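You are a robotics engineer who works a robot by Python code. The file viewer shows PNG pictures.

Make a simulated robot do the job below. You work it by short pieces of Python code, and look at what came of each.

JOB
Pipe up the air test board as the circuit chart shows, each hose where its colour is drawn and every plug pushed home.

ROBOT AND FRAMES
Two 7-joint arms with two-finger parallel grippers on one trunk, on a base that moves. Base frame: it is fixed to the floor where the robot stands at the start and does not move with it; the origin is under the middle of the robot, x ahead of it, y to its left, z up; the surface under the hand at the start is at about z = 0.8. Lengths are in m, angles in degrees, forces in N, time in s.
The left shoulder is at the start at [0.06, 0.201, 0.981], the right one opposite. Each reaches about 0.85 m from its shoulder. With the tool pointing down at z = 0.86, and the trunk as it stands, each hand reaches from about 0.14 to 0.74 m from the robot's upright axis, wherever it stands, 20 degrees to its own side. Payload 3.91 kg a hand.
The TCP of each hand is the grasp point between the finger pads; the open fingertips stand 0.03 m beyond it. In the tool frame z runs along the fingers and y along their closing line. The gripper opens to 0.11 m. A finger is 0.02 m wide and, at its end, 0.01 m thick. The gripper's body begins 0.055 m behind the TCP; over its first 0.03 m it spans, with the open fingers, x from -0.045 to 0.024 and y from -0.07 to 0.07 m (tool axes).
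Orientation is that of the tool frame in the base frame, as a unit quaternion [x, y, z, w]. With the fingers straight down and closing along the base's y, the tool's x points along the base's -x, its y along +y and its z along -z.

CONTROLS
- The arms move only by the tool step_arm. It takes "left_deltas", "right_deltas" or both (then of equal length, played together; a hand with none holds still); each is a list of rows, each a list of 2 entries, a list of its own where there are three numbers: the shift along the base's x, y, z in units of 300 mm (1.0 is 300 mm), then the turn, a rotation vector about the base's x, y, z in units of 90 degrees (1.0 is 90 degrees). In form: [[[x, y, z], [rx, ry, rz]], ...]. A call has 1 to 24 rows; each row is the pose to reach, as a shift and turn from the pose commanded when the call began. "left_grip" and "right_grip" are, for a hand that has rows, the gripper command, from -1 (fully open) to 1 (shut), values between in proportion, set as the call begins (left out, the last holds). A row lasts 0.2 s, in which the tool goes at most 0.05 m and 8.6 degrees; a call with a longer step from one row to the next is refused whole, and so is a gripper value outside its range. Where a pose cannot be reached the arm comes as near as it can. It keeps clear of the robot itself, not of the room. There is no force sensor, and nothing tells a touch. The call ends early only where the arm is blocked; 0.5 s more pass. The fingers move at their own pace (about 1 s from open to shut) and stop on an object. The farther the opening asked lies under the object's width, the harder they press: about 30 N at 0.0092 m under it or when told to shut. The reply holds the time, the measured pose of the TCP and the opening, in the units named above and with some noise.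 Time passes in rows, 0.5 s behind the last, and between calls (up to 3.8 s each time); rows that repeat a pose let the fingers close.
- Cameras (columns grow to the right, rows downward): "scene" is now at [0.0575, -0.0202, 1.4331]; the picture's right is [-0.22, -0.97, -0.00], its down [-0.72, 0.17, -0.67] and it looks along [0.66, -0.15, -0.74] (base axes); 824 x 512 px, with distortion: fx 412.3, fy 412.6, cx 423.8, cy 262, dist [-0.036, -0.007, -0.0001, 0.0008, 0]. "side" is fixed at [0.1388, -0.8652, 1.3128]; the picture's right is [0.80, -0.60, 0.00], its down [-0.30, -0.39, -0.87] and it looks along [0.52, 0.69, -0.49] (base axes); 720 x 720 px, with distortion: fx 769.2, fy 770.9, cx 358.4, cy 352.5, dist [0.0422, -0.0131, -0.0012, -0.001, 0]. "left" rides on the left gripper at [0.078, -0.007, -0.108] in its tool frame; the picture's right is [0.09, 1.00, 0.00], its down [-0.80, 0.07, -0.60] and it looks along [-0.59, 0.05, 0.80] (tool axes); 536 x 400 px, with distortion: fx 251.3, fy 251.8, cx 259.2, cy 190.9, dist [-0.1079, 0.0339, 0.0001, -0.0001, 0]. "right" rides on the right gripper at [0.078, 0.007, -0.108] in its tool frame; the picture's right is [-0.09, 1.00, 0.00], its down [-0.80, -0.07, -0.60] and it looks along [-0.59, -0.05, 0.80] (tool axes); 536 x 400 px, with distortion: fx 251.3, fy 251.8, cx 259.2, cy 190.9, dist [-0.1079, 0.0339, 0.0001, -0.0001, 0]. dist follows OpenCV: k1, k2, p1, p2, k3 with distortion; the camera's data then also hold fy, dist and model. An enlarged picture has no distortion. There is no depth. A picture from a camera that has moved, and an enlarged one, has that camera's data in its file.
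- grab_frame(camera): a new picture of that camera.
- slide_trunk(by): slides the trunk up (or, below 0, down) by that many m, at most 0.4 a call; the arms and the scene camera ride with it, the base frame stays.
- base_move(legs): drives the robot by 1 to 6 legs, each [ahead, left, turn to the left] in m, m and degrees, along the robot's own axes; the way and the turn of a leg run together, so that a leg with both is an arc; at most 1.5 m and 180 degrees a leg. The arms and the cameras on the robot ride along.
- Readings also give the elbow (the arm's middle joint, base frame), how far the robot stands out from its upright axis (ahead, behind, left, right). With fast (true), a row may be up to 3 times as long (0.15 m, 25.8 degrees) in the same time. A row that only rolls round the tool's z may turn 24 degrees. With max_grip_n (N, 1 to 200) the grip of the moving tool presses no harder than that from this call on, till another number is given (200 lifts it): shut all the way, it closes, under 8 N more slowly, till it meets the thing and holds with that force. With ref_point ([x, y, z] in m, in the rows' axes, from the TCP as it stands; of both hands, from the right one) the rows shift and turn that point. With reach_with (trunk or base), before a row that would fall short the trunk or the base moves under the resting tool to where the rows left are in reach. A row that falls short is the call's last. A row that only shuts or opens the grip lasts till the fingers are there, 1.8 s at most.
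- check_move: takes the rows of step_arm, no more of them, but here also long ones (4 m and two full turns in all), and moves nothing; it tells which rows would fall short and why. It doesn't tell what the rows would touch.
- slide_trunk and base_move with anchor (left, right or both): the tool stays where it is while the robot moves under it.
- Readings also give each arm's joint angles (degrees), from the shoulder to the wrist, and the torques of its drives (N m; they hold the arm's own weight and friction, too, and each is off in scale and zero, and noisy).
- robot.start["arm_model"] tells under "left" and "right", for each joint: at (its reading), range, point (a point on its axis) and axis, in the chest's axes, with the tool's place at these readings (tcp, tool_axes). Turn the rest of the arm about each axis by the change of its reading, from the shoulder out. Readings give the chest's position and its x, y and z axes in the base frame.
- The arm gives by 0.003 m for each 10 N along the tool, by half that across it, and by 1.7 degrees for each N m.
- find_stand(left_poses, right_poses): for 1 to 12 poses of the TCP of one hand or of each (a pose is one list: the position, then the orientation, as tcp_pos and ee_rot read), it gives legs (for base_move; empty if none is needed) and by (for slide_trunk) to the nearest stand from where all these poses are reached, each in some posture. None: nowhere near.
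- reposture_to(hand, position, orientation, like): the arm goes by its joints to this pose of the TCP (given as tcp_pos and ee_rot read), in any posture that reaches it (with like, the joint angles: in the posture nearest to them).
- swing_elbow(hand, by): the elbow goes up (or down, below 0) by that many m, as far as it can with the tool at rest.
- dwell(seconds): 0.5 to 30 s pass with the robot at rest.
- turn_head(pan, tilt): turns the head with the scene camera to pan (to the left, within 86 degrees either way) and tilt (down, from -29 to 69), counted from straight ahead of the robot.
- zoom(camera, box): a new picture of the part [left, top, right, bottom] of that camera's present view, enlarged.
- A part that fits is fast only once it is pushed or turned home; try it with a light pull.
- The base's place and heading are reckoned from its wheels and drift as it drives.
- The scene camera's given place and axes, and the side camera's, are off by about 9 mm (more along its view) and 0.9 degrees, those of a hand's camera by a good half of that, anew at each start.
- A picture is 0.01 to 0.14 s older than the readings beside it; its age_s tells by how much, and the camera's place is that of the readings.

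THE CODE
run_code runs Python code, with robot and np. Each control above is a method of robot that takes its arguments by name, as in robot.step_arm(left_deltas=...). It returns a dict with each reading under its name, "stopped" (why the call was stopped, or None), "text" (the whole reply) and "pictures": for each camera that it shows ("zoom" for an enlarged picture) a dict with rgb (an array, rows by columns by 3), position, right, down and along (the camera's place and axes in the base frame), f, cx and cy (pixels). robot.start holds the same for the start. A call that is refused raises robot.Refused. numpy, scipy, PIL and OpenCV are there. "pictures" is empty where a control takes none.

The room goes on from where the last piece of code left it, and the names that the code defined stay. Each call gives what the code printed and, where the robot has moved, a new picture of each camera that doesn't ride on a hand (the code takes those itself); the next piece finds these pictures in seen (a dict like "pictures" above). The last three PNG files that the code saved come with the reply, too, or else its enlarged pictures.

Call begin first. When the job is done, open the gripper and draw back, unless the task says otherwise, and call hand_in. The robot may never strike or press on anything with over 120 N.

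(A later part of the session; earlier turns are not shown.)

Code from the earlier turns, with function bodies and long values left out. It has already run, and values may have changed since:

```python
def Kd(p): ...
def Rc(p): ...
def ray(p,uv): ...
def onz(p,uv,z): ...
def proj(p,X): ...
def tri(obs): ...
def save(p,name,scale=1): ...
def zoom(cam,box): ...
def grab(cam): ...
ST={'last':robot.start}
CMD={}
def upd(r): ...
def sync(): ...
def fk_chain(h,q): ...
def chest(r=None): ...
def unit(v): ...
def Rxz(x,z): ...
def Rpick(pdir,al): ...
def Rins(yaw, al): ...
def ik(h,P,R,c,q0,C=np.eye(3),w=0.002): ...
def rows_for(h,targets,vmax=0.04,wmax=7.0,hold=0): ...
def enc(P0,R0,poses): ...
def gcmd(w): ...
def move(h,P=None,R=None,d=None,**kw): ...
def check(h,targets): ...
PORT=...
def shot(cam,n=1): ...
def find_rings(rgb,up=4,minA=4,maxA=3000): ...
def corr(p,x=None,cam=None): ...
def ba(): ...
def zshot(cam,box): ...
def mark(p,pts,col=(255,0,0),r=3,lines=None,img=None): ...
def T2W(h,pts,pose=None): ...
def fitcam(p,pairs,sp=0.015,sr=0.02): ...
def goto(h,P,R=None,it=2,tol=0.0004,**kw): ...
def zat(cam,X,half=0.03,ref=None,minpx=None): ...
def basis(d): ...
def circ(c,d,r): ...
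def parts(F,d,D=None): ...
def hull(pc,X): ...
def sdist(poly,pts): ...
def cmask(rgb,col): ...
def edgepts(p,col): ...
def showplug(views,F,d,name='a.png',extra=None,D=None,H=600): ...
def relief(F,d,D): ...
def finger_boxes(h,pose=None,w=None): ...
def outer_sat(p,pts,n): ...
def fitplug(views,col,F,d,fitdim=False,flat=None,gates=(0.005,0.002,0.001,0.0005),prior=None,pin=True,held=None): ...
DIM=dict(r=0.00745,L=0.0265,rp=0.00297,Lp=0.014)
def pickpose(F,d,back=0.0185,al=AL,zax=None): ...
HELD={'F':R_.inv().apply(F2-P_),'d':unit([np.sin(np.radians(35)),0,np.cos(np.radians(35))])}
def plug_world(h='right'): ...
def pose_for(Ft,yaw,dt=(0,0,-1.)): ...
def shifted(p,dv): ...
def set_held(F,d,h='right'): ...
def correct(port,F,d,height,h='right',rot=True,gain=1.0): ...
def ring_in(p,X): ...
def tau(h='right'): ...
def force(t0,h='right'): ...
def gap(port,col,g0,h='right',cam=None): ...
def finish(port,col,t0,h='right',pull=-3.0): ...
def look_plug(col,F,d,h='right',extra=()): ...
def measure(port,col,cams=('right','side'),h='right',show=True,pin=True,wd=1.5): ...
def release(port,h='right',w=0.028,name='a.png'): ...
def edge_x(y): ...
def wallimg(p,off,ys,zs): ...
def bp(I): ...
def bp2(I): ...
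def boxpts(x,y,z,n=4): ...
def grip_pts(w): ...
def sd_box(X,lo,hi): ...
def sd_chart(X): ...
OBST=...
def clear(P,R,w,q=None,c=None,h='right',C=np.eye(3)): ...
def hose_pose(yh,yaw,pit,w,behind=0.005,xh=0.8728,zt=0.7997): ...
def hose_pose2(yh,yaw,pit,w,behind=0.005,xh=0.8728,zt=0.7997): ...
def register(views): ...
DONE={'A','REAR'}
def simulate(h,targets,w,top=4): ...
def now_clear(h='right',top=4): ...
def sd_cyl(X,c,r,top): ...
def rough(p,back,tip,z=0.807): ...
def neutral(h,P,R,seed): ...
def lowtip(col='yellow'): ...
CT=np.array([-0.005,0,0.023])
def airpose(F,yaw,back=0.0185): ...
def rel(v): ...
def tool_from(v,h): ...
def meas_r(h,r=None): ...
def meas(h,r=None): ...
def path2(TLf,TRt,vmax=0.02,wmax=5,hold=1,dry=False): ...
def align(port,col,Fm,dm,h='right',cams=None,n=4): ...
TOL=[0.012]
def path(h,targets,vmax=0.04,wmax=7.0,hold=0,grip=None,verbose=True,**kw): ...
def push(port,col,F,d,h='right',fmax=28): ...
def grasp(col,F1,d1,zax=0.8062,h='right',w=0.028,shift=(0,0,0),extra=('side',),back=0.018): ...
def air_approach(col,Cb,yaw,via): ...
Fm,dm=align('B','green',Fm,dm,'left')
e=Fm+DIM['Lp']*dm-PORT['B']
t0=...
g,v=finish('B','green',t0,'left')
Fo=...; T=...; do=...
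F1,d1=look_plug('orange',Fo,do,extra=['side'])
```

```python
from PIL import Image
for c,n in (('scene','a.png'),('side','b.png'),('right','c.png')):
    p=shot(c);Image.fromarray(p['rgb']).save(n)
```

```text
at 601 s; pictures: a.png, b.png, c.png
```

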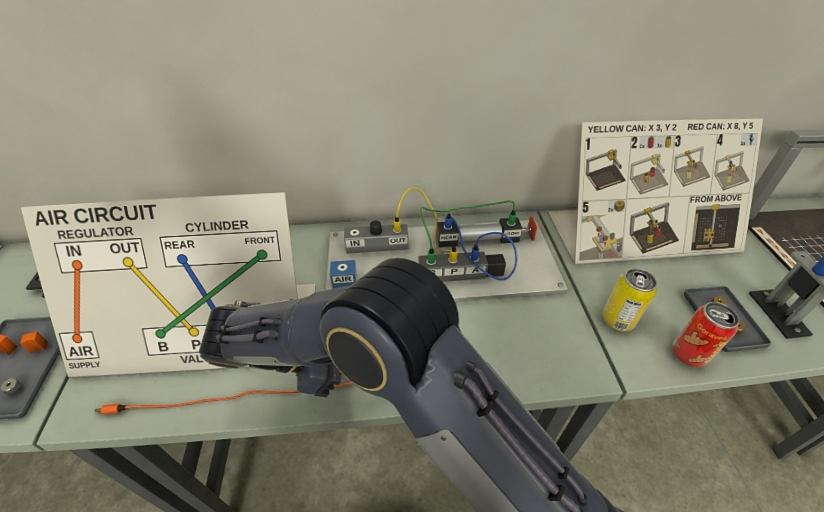

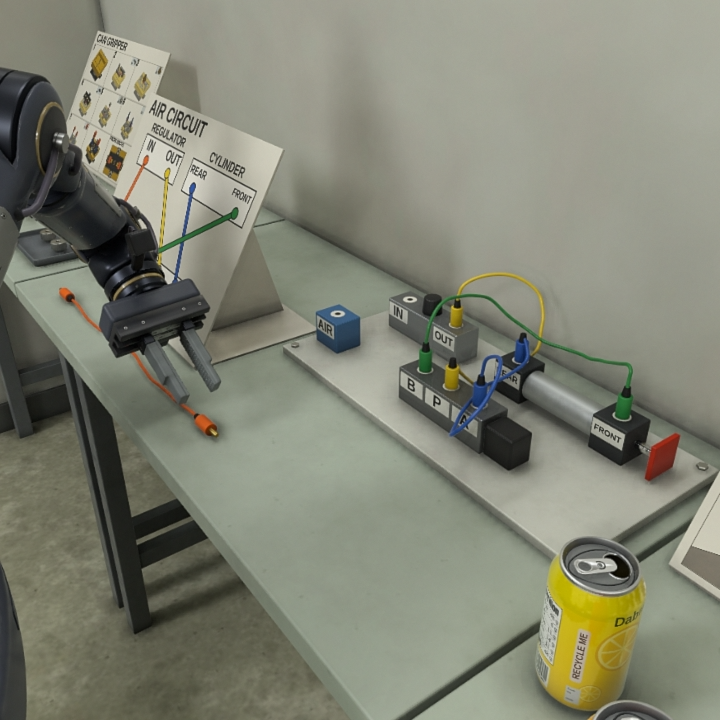

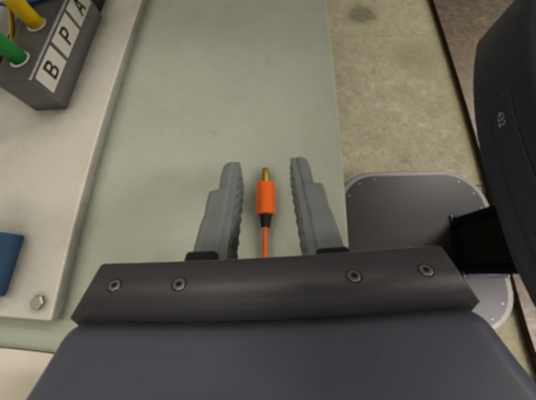

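```python
now_clear('right')
grasp('orange',F1,d1,back=0.019)
HR={k:np.array(v) for k,v in HELD.items()}
print(ST['last']['right_grip_width']);now_clear('right');
```

```text
elbow [0.2944, -0.2142, 1.1699] [(('body', 'chart'), 42), (('body', 'table'), 63), (('wrist', 'chart'), 78), (('fore', 'chart'), 79)]
plug F [ 0.4492 -0.2034  0.8059] d [-0.0013 -1.      0.0007] med res mm 0.082 [(253, 90)] 
[ 0.4483 -0.1664  0.8284] [-0.1 -1.  -0.5]
[ 0.4477 -0.1664  0.827 ] [-0.2  0.1 -1.6]
[ 0.4479 -0.1668  0.8264] [ 0.2 -0.  -0.3]
[ 0.4476 -0.1674  0.8259] [-0.3  0.6 -0.5]
right [ 0.4484 -0.1668  0.8259] err mm [-0.8  0.2  0.5] deg 0.33 w 0.0139 q [-48.0, 76.7, -4.3, 67.0, -40.5, 99.8, -26.8]
plug F [ 0.4482 -0.2028  0.8059] d [-0.0026 -0.9999  0.0153] med res mm 0.11 [(261, 92)] 
{'F': array([0.0043, 0.0003, 0.041 ]), 'd': array([0.5735, 0.0017, 0.8192])}
0.0139
elbow [0.3092, -0.2032, 1.1374] [(('body', 'chart'), 17), (('body', 'table'), 19), (('flange', 'chart'), 52), (('wrist', 'chart'), 55)]
at 608 s; pictures: scene, side, a.png
```

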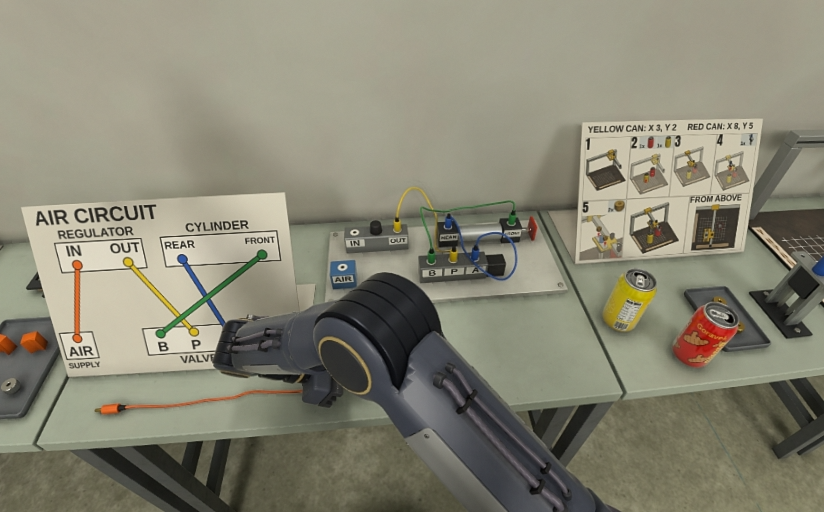

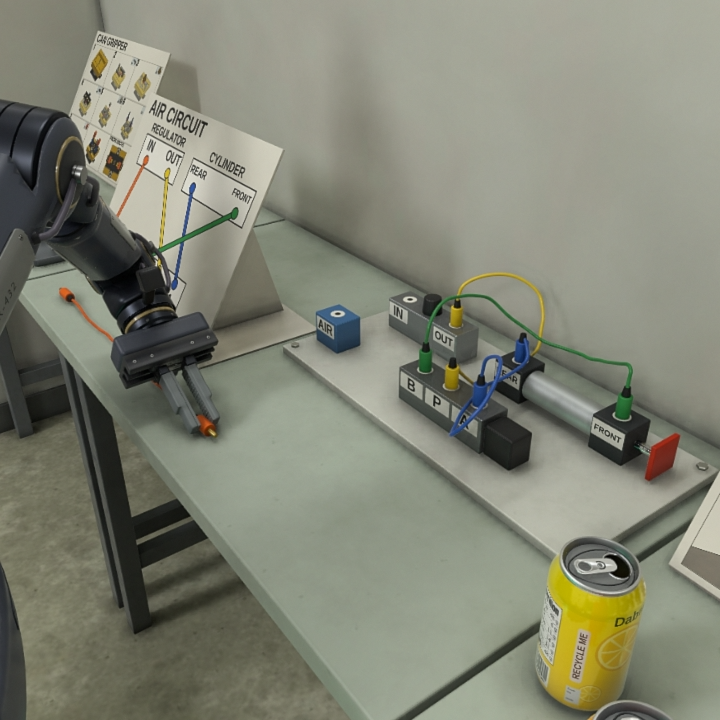

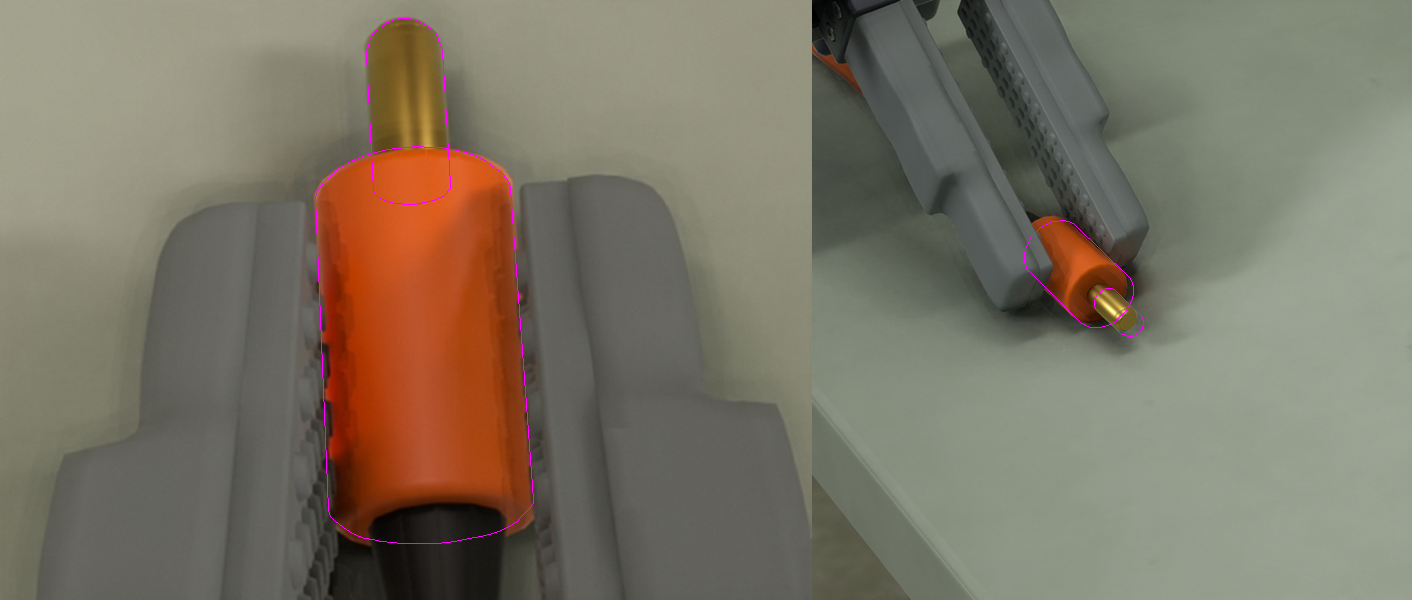

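```python
Rq=Rins(0,55)
P0,R0=CMD['right']
T=[(P0+[-0.005,-0.01,0.02],R0),(P0+[-0.005,-0.03,0.06],R0),((0.455,-0.27,0.98),Rins(-20,35)),((0.46,-0.32,1.04),Rins(0,40)),((0.46,-0.40,1.16),Rins(0,50)),((0.44,-0.41,1.22),Rq),((0.43,-0.44,1.29),Rq)]
print(R0.as_matrix().round(2));print(Rins(0,35).as_matrix().round(2));print(Rins(20,35).as_matrix().round(2))
for y in (-40,-20,0,20,40,60,90): print(y,np.degrees((Rins(y,35)*R0.inv()).magnitude()).round(1))
simulate('right',T,0.014);check('right',T)
```

```text
[[-0.   -1.   -0.  ]
 [-0.57  0.   -0.82]
 [ 0.82  0.   -0.57]]
[[-0.82  0.    0.57]
 [ 0.    1.    0.  ]
 [-0.57  0.   -0.82]]
[[-0.77 -0.34  0.54]
 [-0.28  0.94  0.2 ]
 [-0.57  0.   -0.82]]
-40 145.2
-20 132.1
0 120.0
20 109.2
40 100.3
60 93.8
90 90.0
end q [-67. -18. -23.  89. -54.  74.  33.] [(('body', 'chart'), 24), (('body', 'table'), 28), (('fore', 'chart'), 56), (('flange', 'chart'), 57)]
every row is in reach
at 608 s; pictures: scene, side
```

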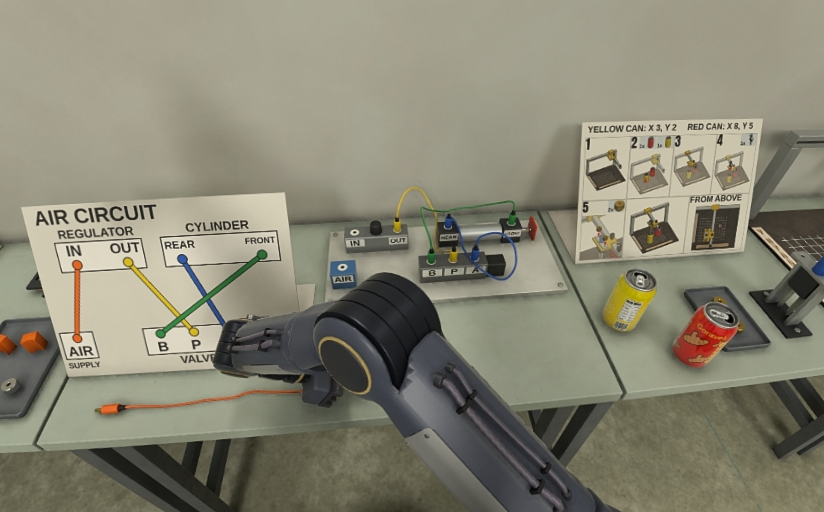

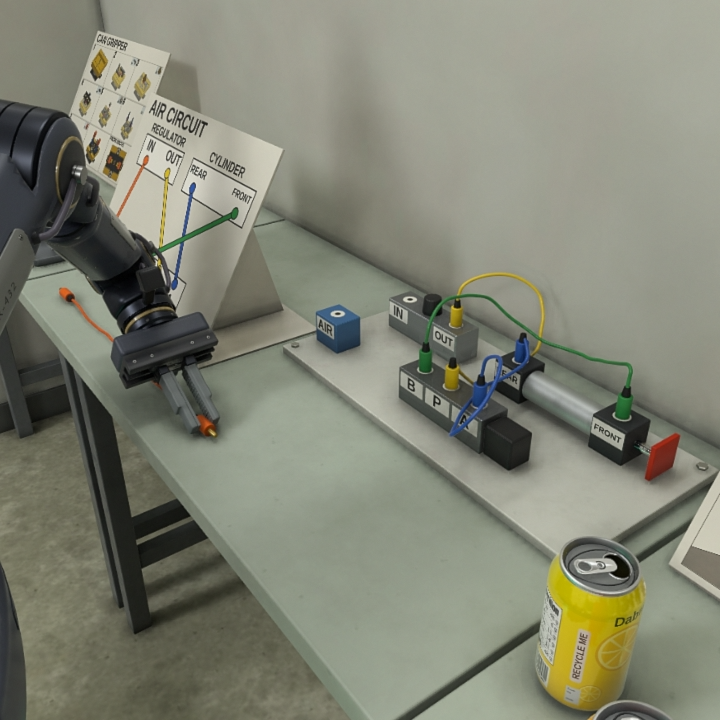

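```python
T=[(P0+[-0.003,-0.01,0.02],R0),(P0+[-0.003,-0.04,0.06],R0),((0.46,-0.31,1.02),Rins(20,35)),((0.46,-0.40,1.16),Rins(0,50)),((0.44,-0.41,1.22),Rq),((0.43,-0.44,1.29),Rq)]
simulate('right',T,0.014);check('right',T)
path('right',T[:2],vmax=0.01)
path('right',T[2:3],vmax=0.012,wmax=6)
now_clear('right');
```

```text
end q [-39. -16.  -5.  89. -44.  67.  27.] [(('body', 'chart'), 24), (('body', 'table'), 28), (('fore', 'chart'), 55), (('flange', 'chart'), 56)]
every row is in reach
right [ 0.4447 -0.2084  0.8865] err mm [-1.6 -1.5  1.1] deg 0.27 w 0.0139 q [-47.7, 65.0, -5.2, 76.9, -41.9, 100.0, -29.0]
right [ 0.4602 -0.3121  1.0213] err mm [ 0.2 -2.1  1.3] deg 0.25 w 0.0139 q [-36.8, 3.5, -12.2, 117.6, -32.0, 34.9, 21.7]
elbow [0.1018, -0.5105, 1.302] [(('fing', 'green'), 181), (('fing', 'blue'), 198), (('fing', 'yellow'), 207), (('fing', 'valve'), 221)]
at 615 s; pictures: scene, side
```

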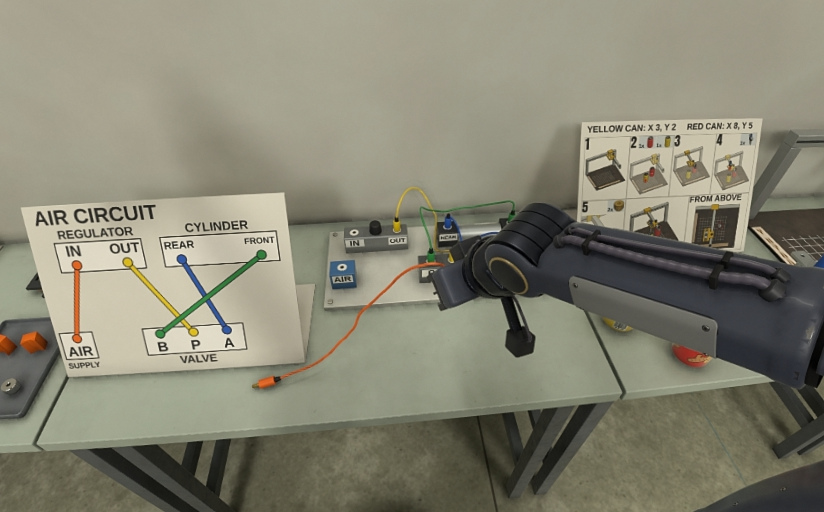

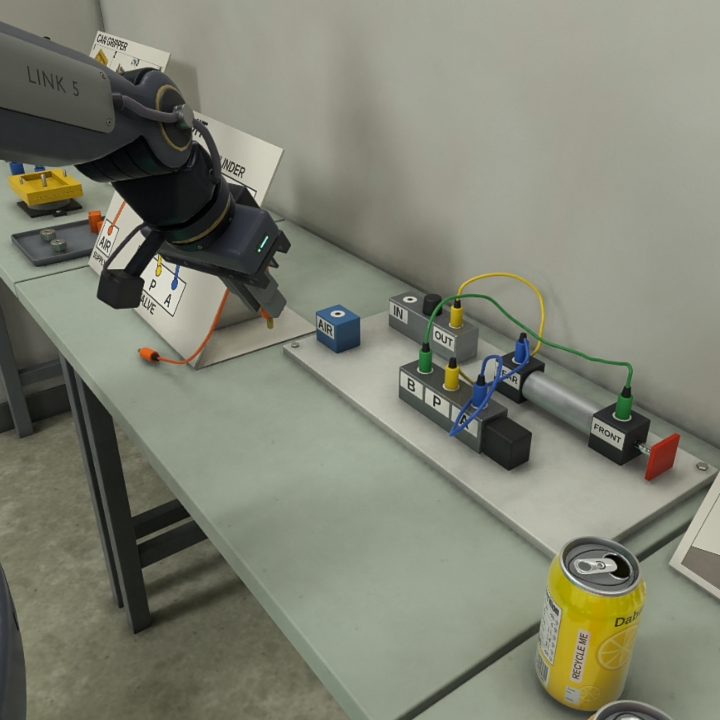

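```python
path('right',[((0.445,-0.37,1.08),Rins(10,42))],vmax=0.012)
save(shot('scene'),'a.png')
path('right',[((0.44,-0.40,1.16),Rins(0,50))],vmax=0.012)
save(shot('side'),'b.png')
path('right',T[4:],vmax=0.006)
upd(robot.dwell(seconds=25))
for i in range(3):
    print(lowtip('orange'));upd(robot.dwell(seconds=0.6))
```

```text
right [ 0.4447 -0.3721  1.0803] err mm [-0.3 -2.1  0.3] deg 0.39 w 0.0139 q [-35.7, -9.5, -10.5, 118.1, -40.7, 42.4, 30.9]
right [ 0.4396 -0.399   1.1604] err mm [-0.4  1.   0.4] deg 0.33 w 0.0139 q [-36.7, -14.6, -5.3, 111.5, -49.4, 52.8, 42.1]
right [ 0.4298 -0.4392  1.2887] err mm [-0.2  0.8 -1.3] deg 0.3 w 0.0138 q [-37.9, -16.0, -3.2, 89.9, -44.0, 66.7, 27.0]
(array([ 0.456 , -0.4114,  0.9188]), [np.float64(0.0012010926860519854), np.float64(0.0012010926860519392)])
(array([ 0.456 , -0.4114,  0.9188]), [np.float64(0.0012114768536911266), np.float64(0.001211476853691006)])
(array([ 0.456 , -0.4114,  0.9188]), [np.float64(0.0012112573381698214), np.float64(0.0012112573381699236)])
at 654 s; pictures: scene, side, a.png, b.png
```

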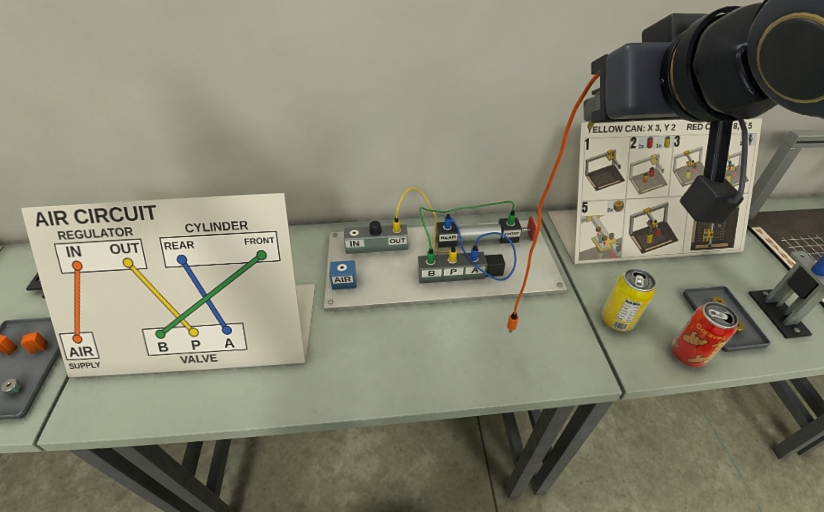

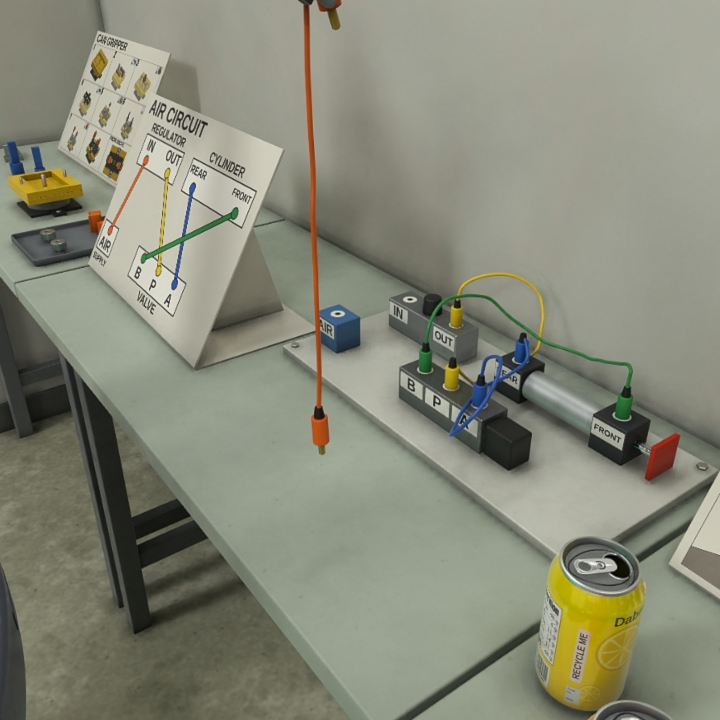

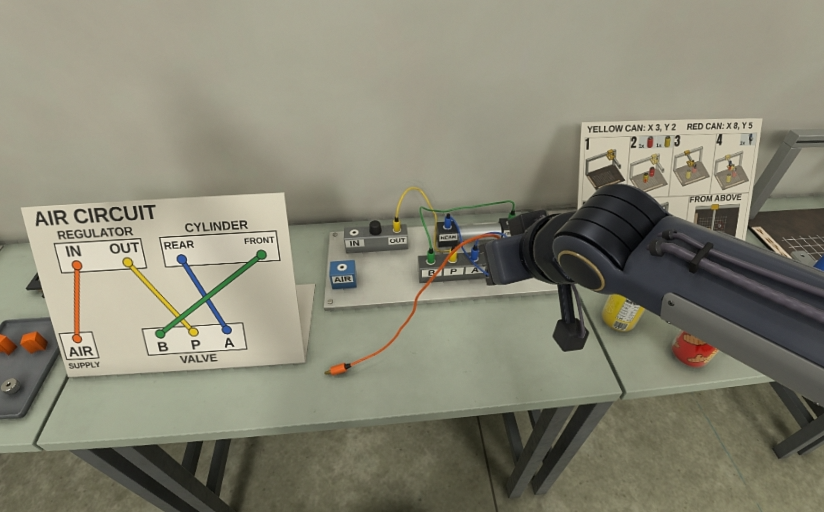

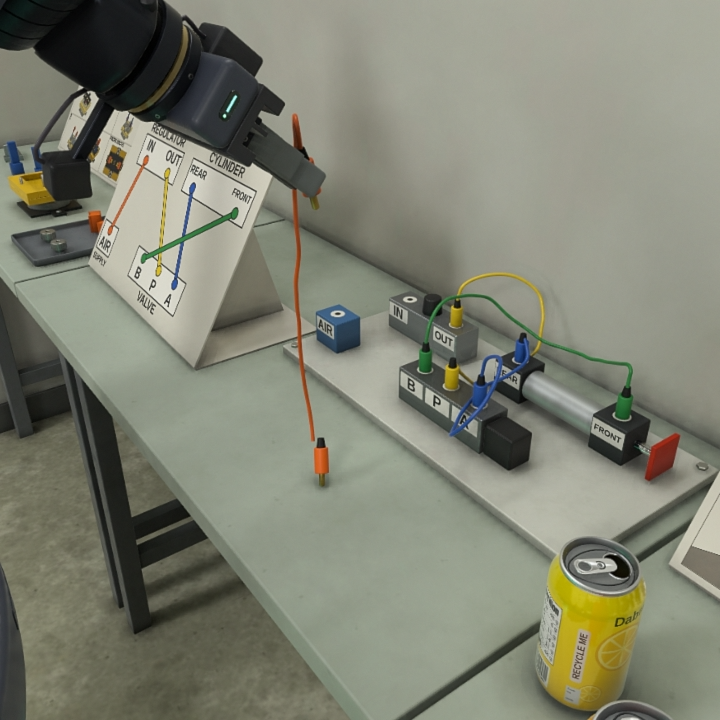

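```python
Cb=lowtip('orange')[0]
Pa,Ra=airpose(Cb-[0,0,0.013],-70);f=np.array([np.cos(np.radians(-70)),np.sin(np.radians(-70)),0])
via=[((0.40,-0.02,1.16),Rins(-20,20)),((0.44,-0.22,1.04),Rins(-55,30))]
T=via+[(Pa-f*0.06+[0,0,0.02],Ra),(Pa,Ra)]
print(ST['last']['left_joint angles'],Pa)
simulate('left',T,0.05);check('left',T)
path2(T,[CMD['right']]*len(T),dry=True)
```

```text
[-34.0, -4.5, -43.0, 67.8, -21.4, 100.5, -17.8] [ 0.4501 -0.3951  0.9403]
end q [-45.  43.  -2.  93.   7.  27. -34.] [(('cam', 'table'), 154), (('fing', 'board'), 156), (('body', 'green'), 165), (('fing', 'blue'), 168)]
every row is in reach
arm-arm 0.15 plug span max 0.652 end span 0.357 {'left': [-45.0, 43.0, -2.0, 93.0, 7.0, 27.0, -34.0], 'right': [-38.0, -16.0, -4.0, 90.0, -44.0, 67.0, 27.0]} [(('left', 'cam', 'table'), 154), (('left', 'body', 'green'), 165), (('left', 'fing', 'board'), 170), (('left', 'body', 'blue'), 171)]
at 654 s; pictures: scene, side
```

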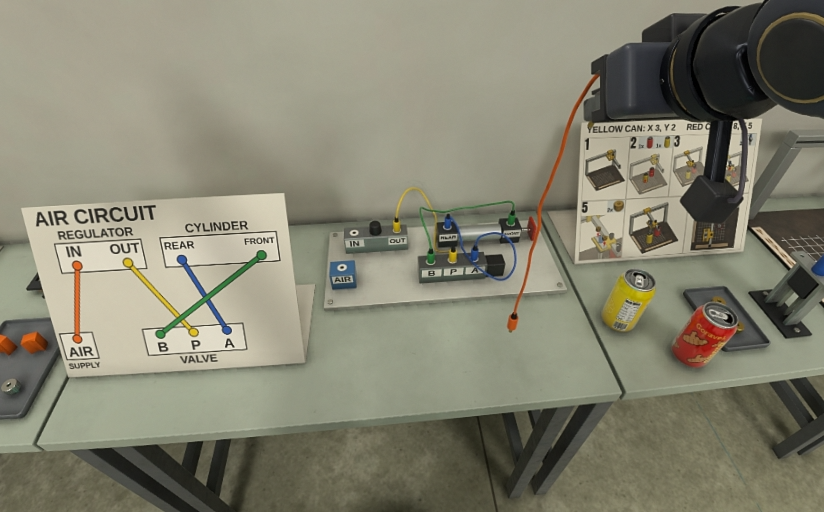

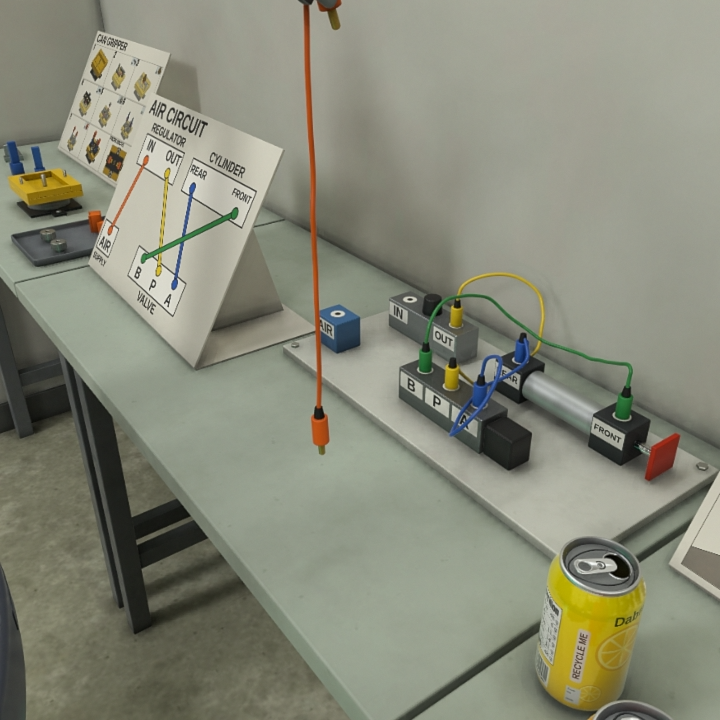

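```python
F,d,err=air_approach('orange',Cb,-70,via)
now_clear('left');
```

```text
end q [-45.  43.  -2.  93.   7.  27. -34.] [(('cam', 'table'), 154), (('fing', 'board'), 156), (('body', 'green'), 165), (('fing', 'blue'), 168)]
every row is in reach
left [ 0.429  -0.3366  0.96  ] err mm [-0.6  2.2 -0.3] deg 0.15 w 0.0497 q [-43.3, 32.4, -3.3, 103.7, 9.0, 26.7, -38.7]
plug F [ 0.4582 -0.4113  0.9078] d [ 0.0215 -0.0327 -0.9992] med res mm 0.15 [(194, 64), (191, 56)] 
left [ 0.4522 -0.3949  0.9446] err mm [-0.7  2.3  1. ] deg 0.17 w 0.0355 q [-46.3, 42.7, -3.8, 92.8, 8.6, 27.4, -35.1]
plug F [ 0.4579 -0.4116  0.9083] d [ 0.0203 -0.0292 -0.9994] med res mm 0.276 [(256, 76), (147, 55)] 
plug minus wanted, tool axes mm [ 0.1 -0.4  0.9]
elbow [0.2448, -0.0713, 1.2713] [(('cam', 'table'), 158), (('fing', 'board'), 163), (('body', 'green'), 164), (('body', 'blue'), 171)]
at 663 s; pictures: scene, side, a.png
```

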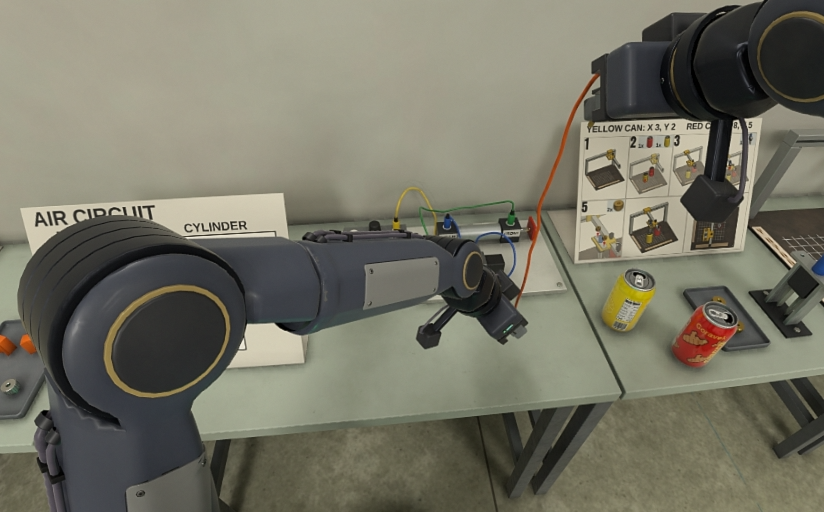

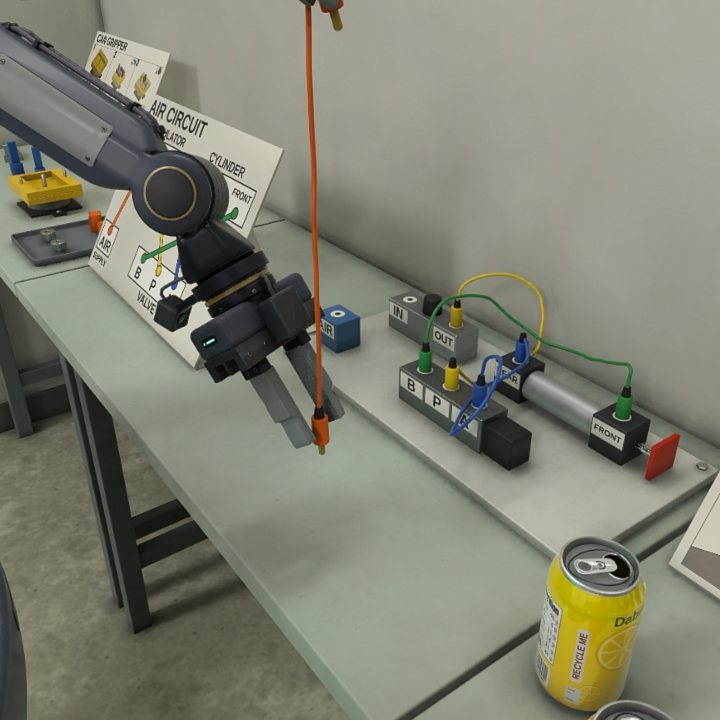

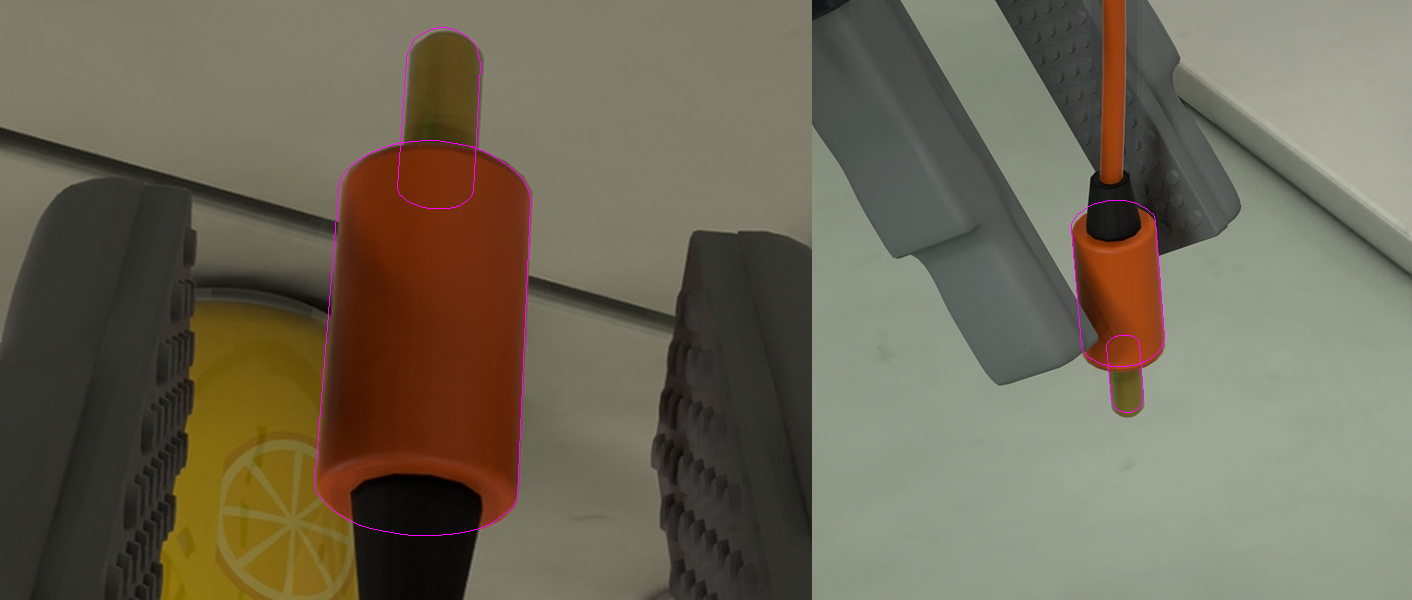

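```python
move('left',d=err+f*0.0015,vmax=0.002,hold=1)
move('left',grip=gcmd(0.021),hold=3); move('left',grip=1,hold=5)
move('right',d=(0,0,-0.02),vmax=0.008)
P,R=meas('left')
HL={'F':R.inv().apply(T2W('left',CT)-[0,0,0.0195]-P),'d':unit([np.sin(np.radians(35)),0,np.cos(np.radians(35))])}
HELD.update(HL);F,d=plug_world('left')
va=zat('left',Cb,0.03);vb=zat('side',Cb,0.04)
F,d,_=fitplug([va,vb],'orange',F,d,gates=(0.004,0.002,0.001),held='left')
P_,R_=tool_from(va,'left');print('F tool',R_.inv().apply(F-P_),'d tool',R_.inv().apply(d),HL,HR)
showplug([va,vb],F,d)
```

```text
left [ 0.4524 -0.3975  0.9435] err mm [-0.8  1.6  0.7] deg 0.25 w 0.0355 q [-46.5, 43.0, -3.9, 92.5, 8.6, 27.3, -34.9]
left [ 0.4528 -0.3973  0.9432] err mm [-0.3  1.8  0.4] deg 0.19 w 0.0205 q [-46.4, 43.1, -3.8, 92.4, 8.6, 27.3, -35.0]
left [ 0.4534 -0.3977  0.9433] err mm [0.3 1.4 0.5] deg 0.19 w 0.0137 q [-46.5, 43.2, -3.9, 92.2, 8.5, 27.5, -34.8]
right [ 0.4302 -0.4393  1.2699] err mm [ 0.2  0.7 -0.1] deg 0.34 w 0.0138 q [-37.2, -17.2, -3.5, 94.2, -44.7, 63.9, 28.7]
plug F [ 0.4584 -0.4114  0.9088] d [ 0.023  -0.0526 -0.9983] med res mm 0.327 [(262, 75), (85, 28)] 
F tool [ 0.0078 -0.      0.0365] d tool [0.523  0.0033 0.8523] {'F': array([ 0.0061, -0.    ,  0.039 ]), 'd': array([0.5736, 0.    , 0.8192])} {'F': array([ 0.0043, -0.0004,  0.041 ]), 'd': array([0.5736, 0.    , 0.8192])}
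at 669 s; pictures: scene, side, a.png
```

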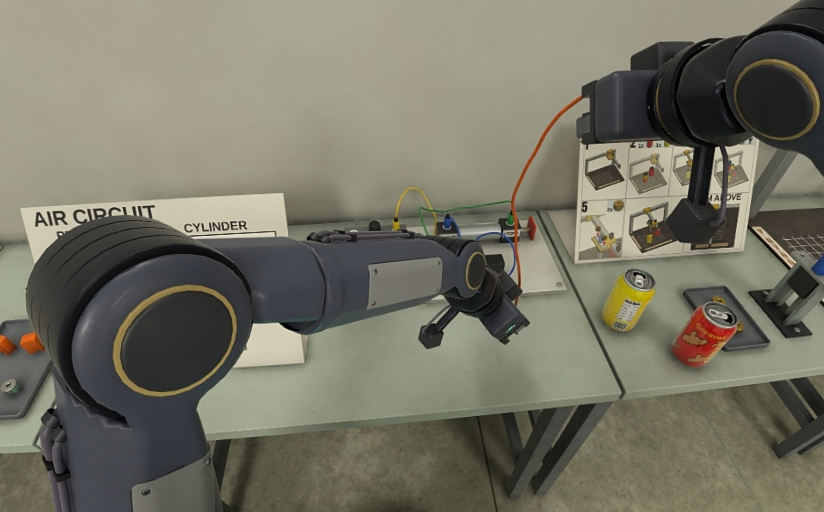

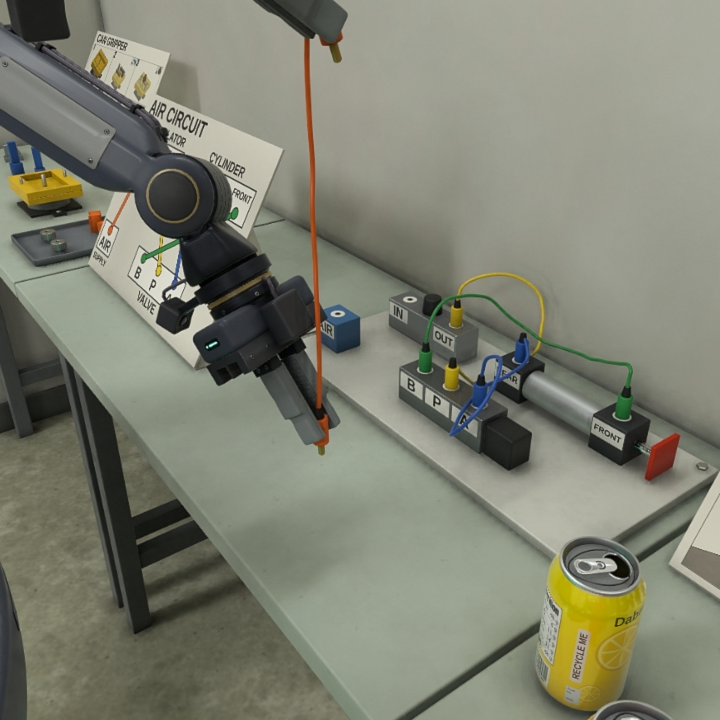

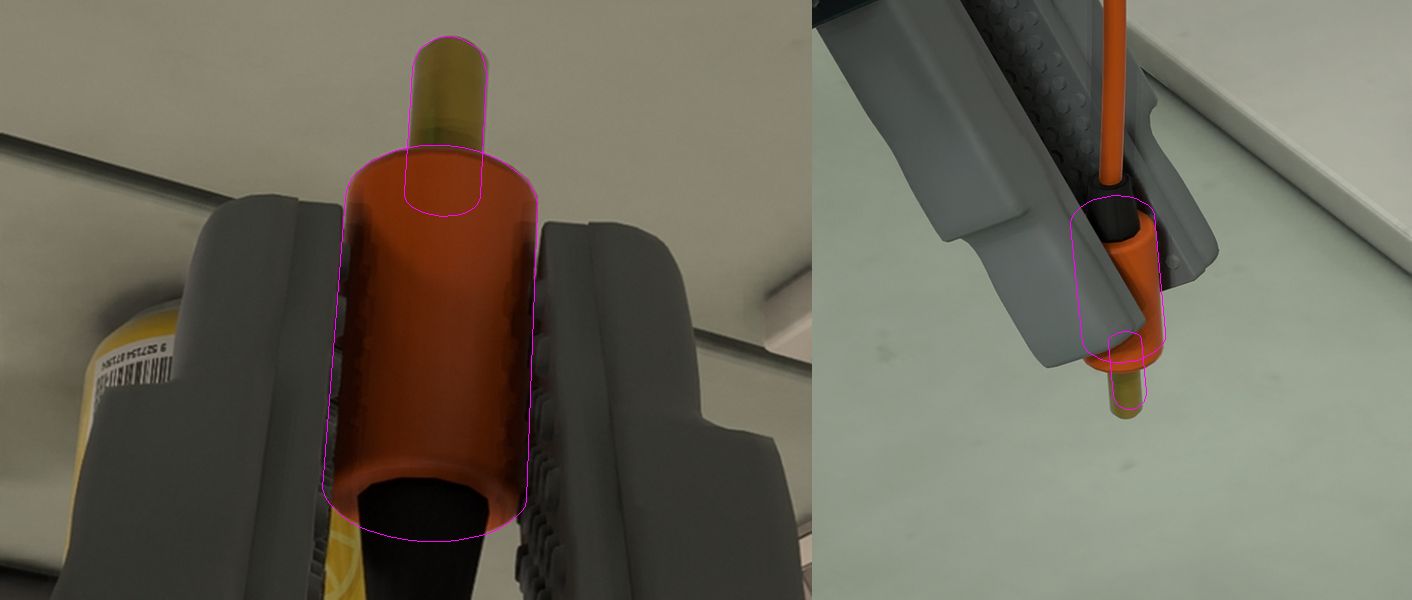

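```python
HELD.update(HR)
for yaw in (10,20,30):
  Pi,Ri=pose_for(PORT['IN']+[0,0,0.025],yaw)
  for W in [((0.53,-0.08,1.03),Rins(-30,35)),((0.56,-0.06,1.08),Rins(-30,35)),((0.60,-0.03,1.13),Rins(-30,35)),((0.55,-0.04,1.10),Rins(-45,45))]:
    TLf=[((0.46,-0.30,1.00),Rins(-55,35)),((0.48,-0.17,1.04),Rins(-40,35)),W,W,W]
    TRt=[((0.50,-0.44,1.22),Rins(5,50)),((0.60,-0.36,1.14),Rins(15,40)),((0.70,-0.25,1.04),Rins(yaw,35)),(Pi+[0,0,0.05],Ri),(Pi-[0,0,0.025],Ri)]
    print(yaw,W[0]);path2(TLf,TRt,dry=True)
print(Pi)
```

```text
10 (0.53, -0.08, 1.03)
arm-arm 0.049 plug span max 0.318 end span 0.283 {'left': [-41.0, 14.0, -31.0, 103.0, 0.0, 36.0, -23.0], 'right': [-28.0, 72.0, -17.0, 40.0, -13.0, 43.0, 18.0]} [(('right', 'fing', 'REG'), 5), (('right', 'body', 'yellow'), 19), (('right', 'fing', 'yellow'), 43), (('right', 'body', 'chart'), 46)]
10 (0.56, -0.06, 1.08)
arm-arm 0.055 plug span max 0.318 end span 0.294 {'left': [-38.0, 15.0, -31.0, 91.0, 3.0, 47.0, -26.0], 'right': [-28.0, 72.0, -17.0, 40.0, -13.0, 43.0, 18.0]} [(('right', 'fing', 'REG'), 5), (('right', 'body', 'yellow'), 19), (('right', 'fing', 'yellow'), 43), (('left', 'fing', 'chart'), 46)]
10 (0.6, -0.03, 1.13)
arm-arm 0.068 plug span max 0.318 end span 0.314 {'left': [-32.0, 20.0, -30.0, 74.0, 8.0, 59.0, -32.0], 'right': [-28.0, 72.0, -17.0, 40.0, -13.0, 43.0, 18.0]} [(('right', 'fing', 'REG'), 5), (('right', 'body', 'yellow'), 19), (('right', 'fing', 'yellow'), 43), (('left', 'fing', 'chart'), 45)]
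10 (0.55, -0.04, 1.1)
arm-arm 0.075 plug span max 0.323 end span 0.323 {'left': [-27.0, 11.0, -27.0, 92.0, 22.0, 49.0, -59.0], 'right': [-28.0, 72.0, -17.0, 40.0, -13.0, 43.0, 18.0]} [(('right', 'fing', 'REG'), 5), (('right', 'body', 'yellow'), 19), (('right', 'fing', 'yellow'), 43), (('right', 'body', 'chart'), 46)]
20 (0.53, -0.08, 1.03)
arm-arm 0.072 plug span max 0.318 end span 0.283 {'left': [-41.0, 14.0, -31.0, 103.0, 0.0, 36.0, -23.0], 'right': [-25.0, 70.0, -12.0, 41.0, -10.0, 41.0, 3.0]} [(('right', 'fing', 'REG'), 5), (('right', 'body', 'yellow'), 11), (('right', 'fing', 'yellow'), 42), (('left', 'fing', 'chart'), 48)]
20 (0.56, -0.06, 1.08)
arm-arm 0.079 plug span max 0.318 end span 0.294 {'left': [-38.0, 15.0, -31.0, 91.0, 3.0, 47.0, -26.0], 'right': [-25.0, 70.0, -12.0, 41.0, -10.0, 41.0, 3.0]} [(('right', 'fing', 'REG'), 5), (('right', 'body', 'yellow'), 11), (('right', 'fing', 'yellow'), 42), (('left', 'fing', 'chart'), 46)]
20 (0.6, -0.03, 1.13)
arm-arm 0.092 plug span max 0.318 end span 0.314 {'left': [-32.0, 20.0, -30.0, 74.0, 8.0, 59.0, -32.0], 'right': [-25.0, 70.0, -12.0, 41.0, -10.0, 41.0, 3.0]} [(('right', 'fing', 'REG'), 5), (('right', 'body', 'yellow'), 11), (('right', 'fing', 'yellow'), 42), (('left', 'fing', 'chart'), 45)]
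20 (0.55, -0.04, 1.1)
arm-arm 0.099 plug span max 0.323 end span 0.323 {'left': [-27.0, 11.0, -27.0, 92.0, 22.0, 49.0, -59.0], 'right': [-25.0, 70.0, -12.0, 41.0, -10.0, 41.0, 3.0]} [(('right', 'fing', 'REG'), 5), (('right', 'body', 'yellow'), 11), (('right', 'fing', 'yellow'), 42), (('right', 'fing', 'board'), 49)]
30 (0.53, -0.08, 1.03)
arm-arm 0.094 plug span max 0.318 end span 0.283 {'left': [-41.0, 14.0, -31.0, 103.0, 0.0, 36.0, -23.0], 'right': [-21.0, 70.0, -7.0, 40.0, -6.0, 43.0, -12.0]} [(('right', 'body', 'yellow'), 2), (('right', 'fing', 'REG'), 5), (('right', 'body', 'green'), 38), (('right', 'fing', 'yellow'), 42)]
30 (0.56, -0.06, 1.08)
arm-arm 0.1 plug span max 0.318 end span 0.294 {'left': [-38.0, 15.0, -31.0, 91.0, 3.0, 47.0, -26.0], 'right': [-21.0, 70.0, -7.0, 40.0, -6.0, 43.0, -12.0]} [(('right', 'body', 'yellow'), 2), (('right', 'fing', 'REG'), 5), (('right', 'body', 'green'), 38), (('right', 'fing', 'yellow'), 42)]
30 (0.6, -0.03, 1.13)
arm-arm 0.113 plug span max 0.318 end span 0.314 {'left': [-32.0, 20.0, -30.0, 74.0, 8.0, 59.0, -32.0], 'right': [-21.0, 70.0, -7.0, 40.0, -6.0, 43.0, -12.0]} [(('right', 'body', 'yellow'), 2), (('right', 'fing', 'REG'), 5), (('right', 'body', 'green'), 38), (('right', 'fing', 'yellow'), 42)]
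30 (0.55, -0.04, 1.1)
arm-arm 0.119 plug span max 0.323 end span 0.323 {'left': [-27.0, 11.0, -27.0, 92.0, 22.0, 49.0, -59.0], 'right': [-21.0, 70.0, -7.0, 40.0, -6.0, 43.0, -12.0]} [(('right', 'body', 'yellow'), 2), (('right', 'fing', 'REG'), 5), (('right', 'body', 'green'), 38), (('right', 'fing', 'yellow'), 42)]
[ 0.7671 -0.1666  0.9161]
at 669 s; pictures: none, as the robot has not moved
```

```python
HELD.update(HR)
Pi,Ri=pose_for(PORT['IN']+[0,0,0.025],15)
W=((0.55,-0.06,1.08),Rins(-38,40))
TLf=[((0.46,-0.30,1.00),Rins(-55,35)),((0.48,-0.17,1.05),Rins(-42,37)),W,W]
TRt=[((0.50,-0.44,1.22),Rins(5,50)),((0.60,-0.36,1.14),Rins(15,40)),((0.70,-0.24,1.05),Rins(15,35)),(Pi+[0,0,0.06],Ri)]
path2(TLf,TRt,dry=True)
path2(TLf[:2],TRt[:2],vmax=0.015)
save(shot('side'),'a.png');save(shot('scene'),'b.png')
path2(TLf[2:3],TRt[2:3],vmax=0.015)
now_clear('left');now_clear('right');
```

```text
arm-arm 0.084 plug span max 0.318 end span 0.257 {'left': [-33.0, 12.0, -27.0, 94.0, 11.0, 44.0, -41.0], 'right': [-28.0, 68.0, -14.0, 31.0, -11.0, 54.0, 9.0]} [(('right', 'fing', 'yellow'), 51), (('right', 'body', 'chart'), 52), (('left', 'fing', 'chart'), 55), (('right', 'fing', 'REG'), 69)]
left [ 0.4787 -0.1677  1.0495] 0.0137 [-50.6, 11.4, -26.0, 107.0, -1.9, 35.9, -19.2]
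right [ 0.5995 -0.3602  1.1407] 0.0138 [-31.8, 16.1, -19.1, 80.5, -13.8, 48.6, -1.1]
left [ 0.5501 -0.0595  1.0789] 0.0137 [-33.3, 11.5, -27.0, 95.2, 10.2, 43.5, -41.0]
right [ 0.6984 -0.2406  1.0507] 0.0138 [-31.1, 44.4, -16.9, 59.2, -10.9, 48.9, 6.0]
elbow [0.145, 0.0771, 1.3043] [(('fing', 'chart'), 54), (('body', 'chart'), 100), (('flange', 'chart'), 165), (('cam', 'chart'), 167)]
elbow [0.2896, -0.3729, 1.2517] [(('fing', 'green'), 80), (('fing', 'yellow'), 99), (('body', 'chart'), 118), (('body', 'green'), 126)]
at 677 s; pictures: scene, side, a.png, b.png
```

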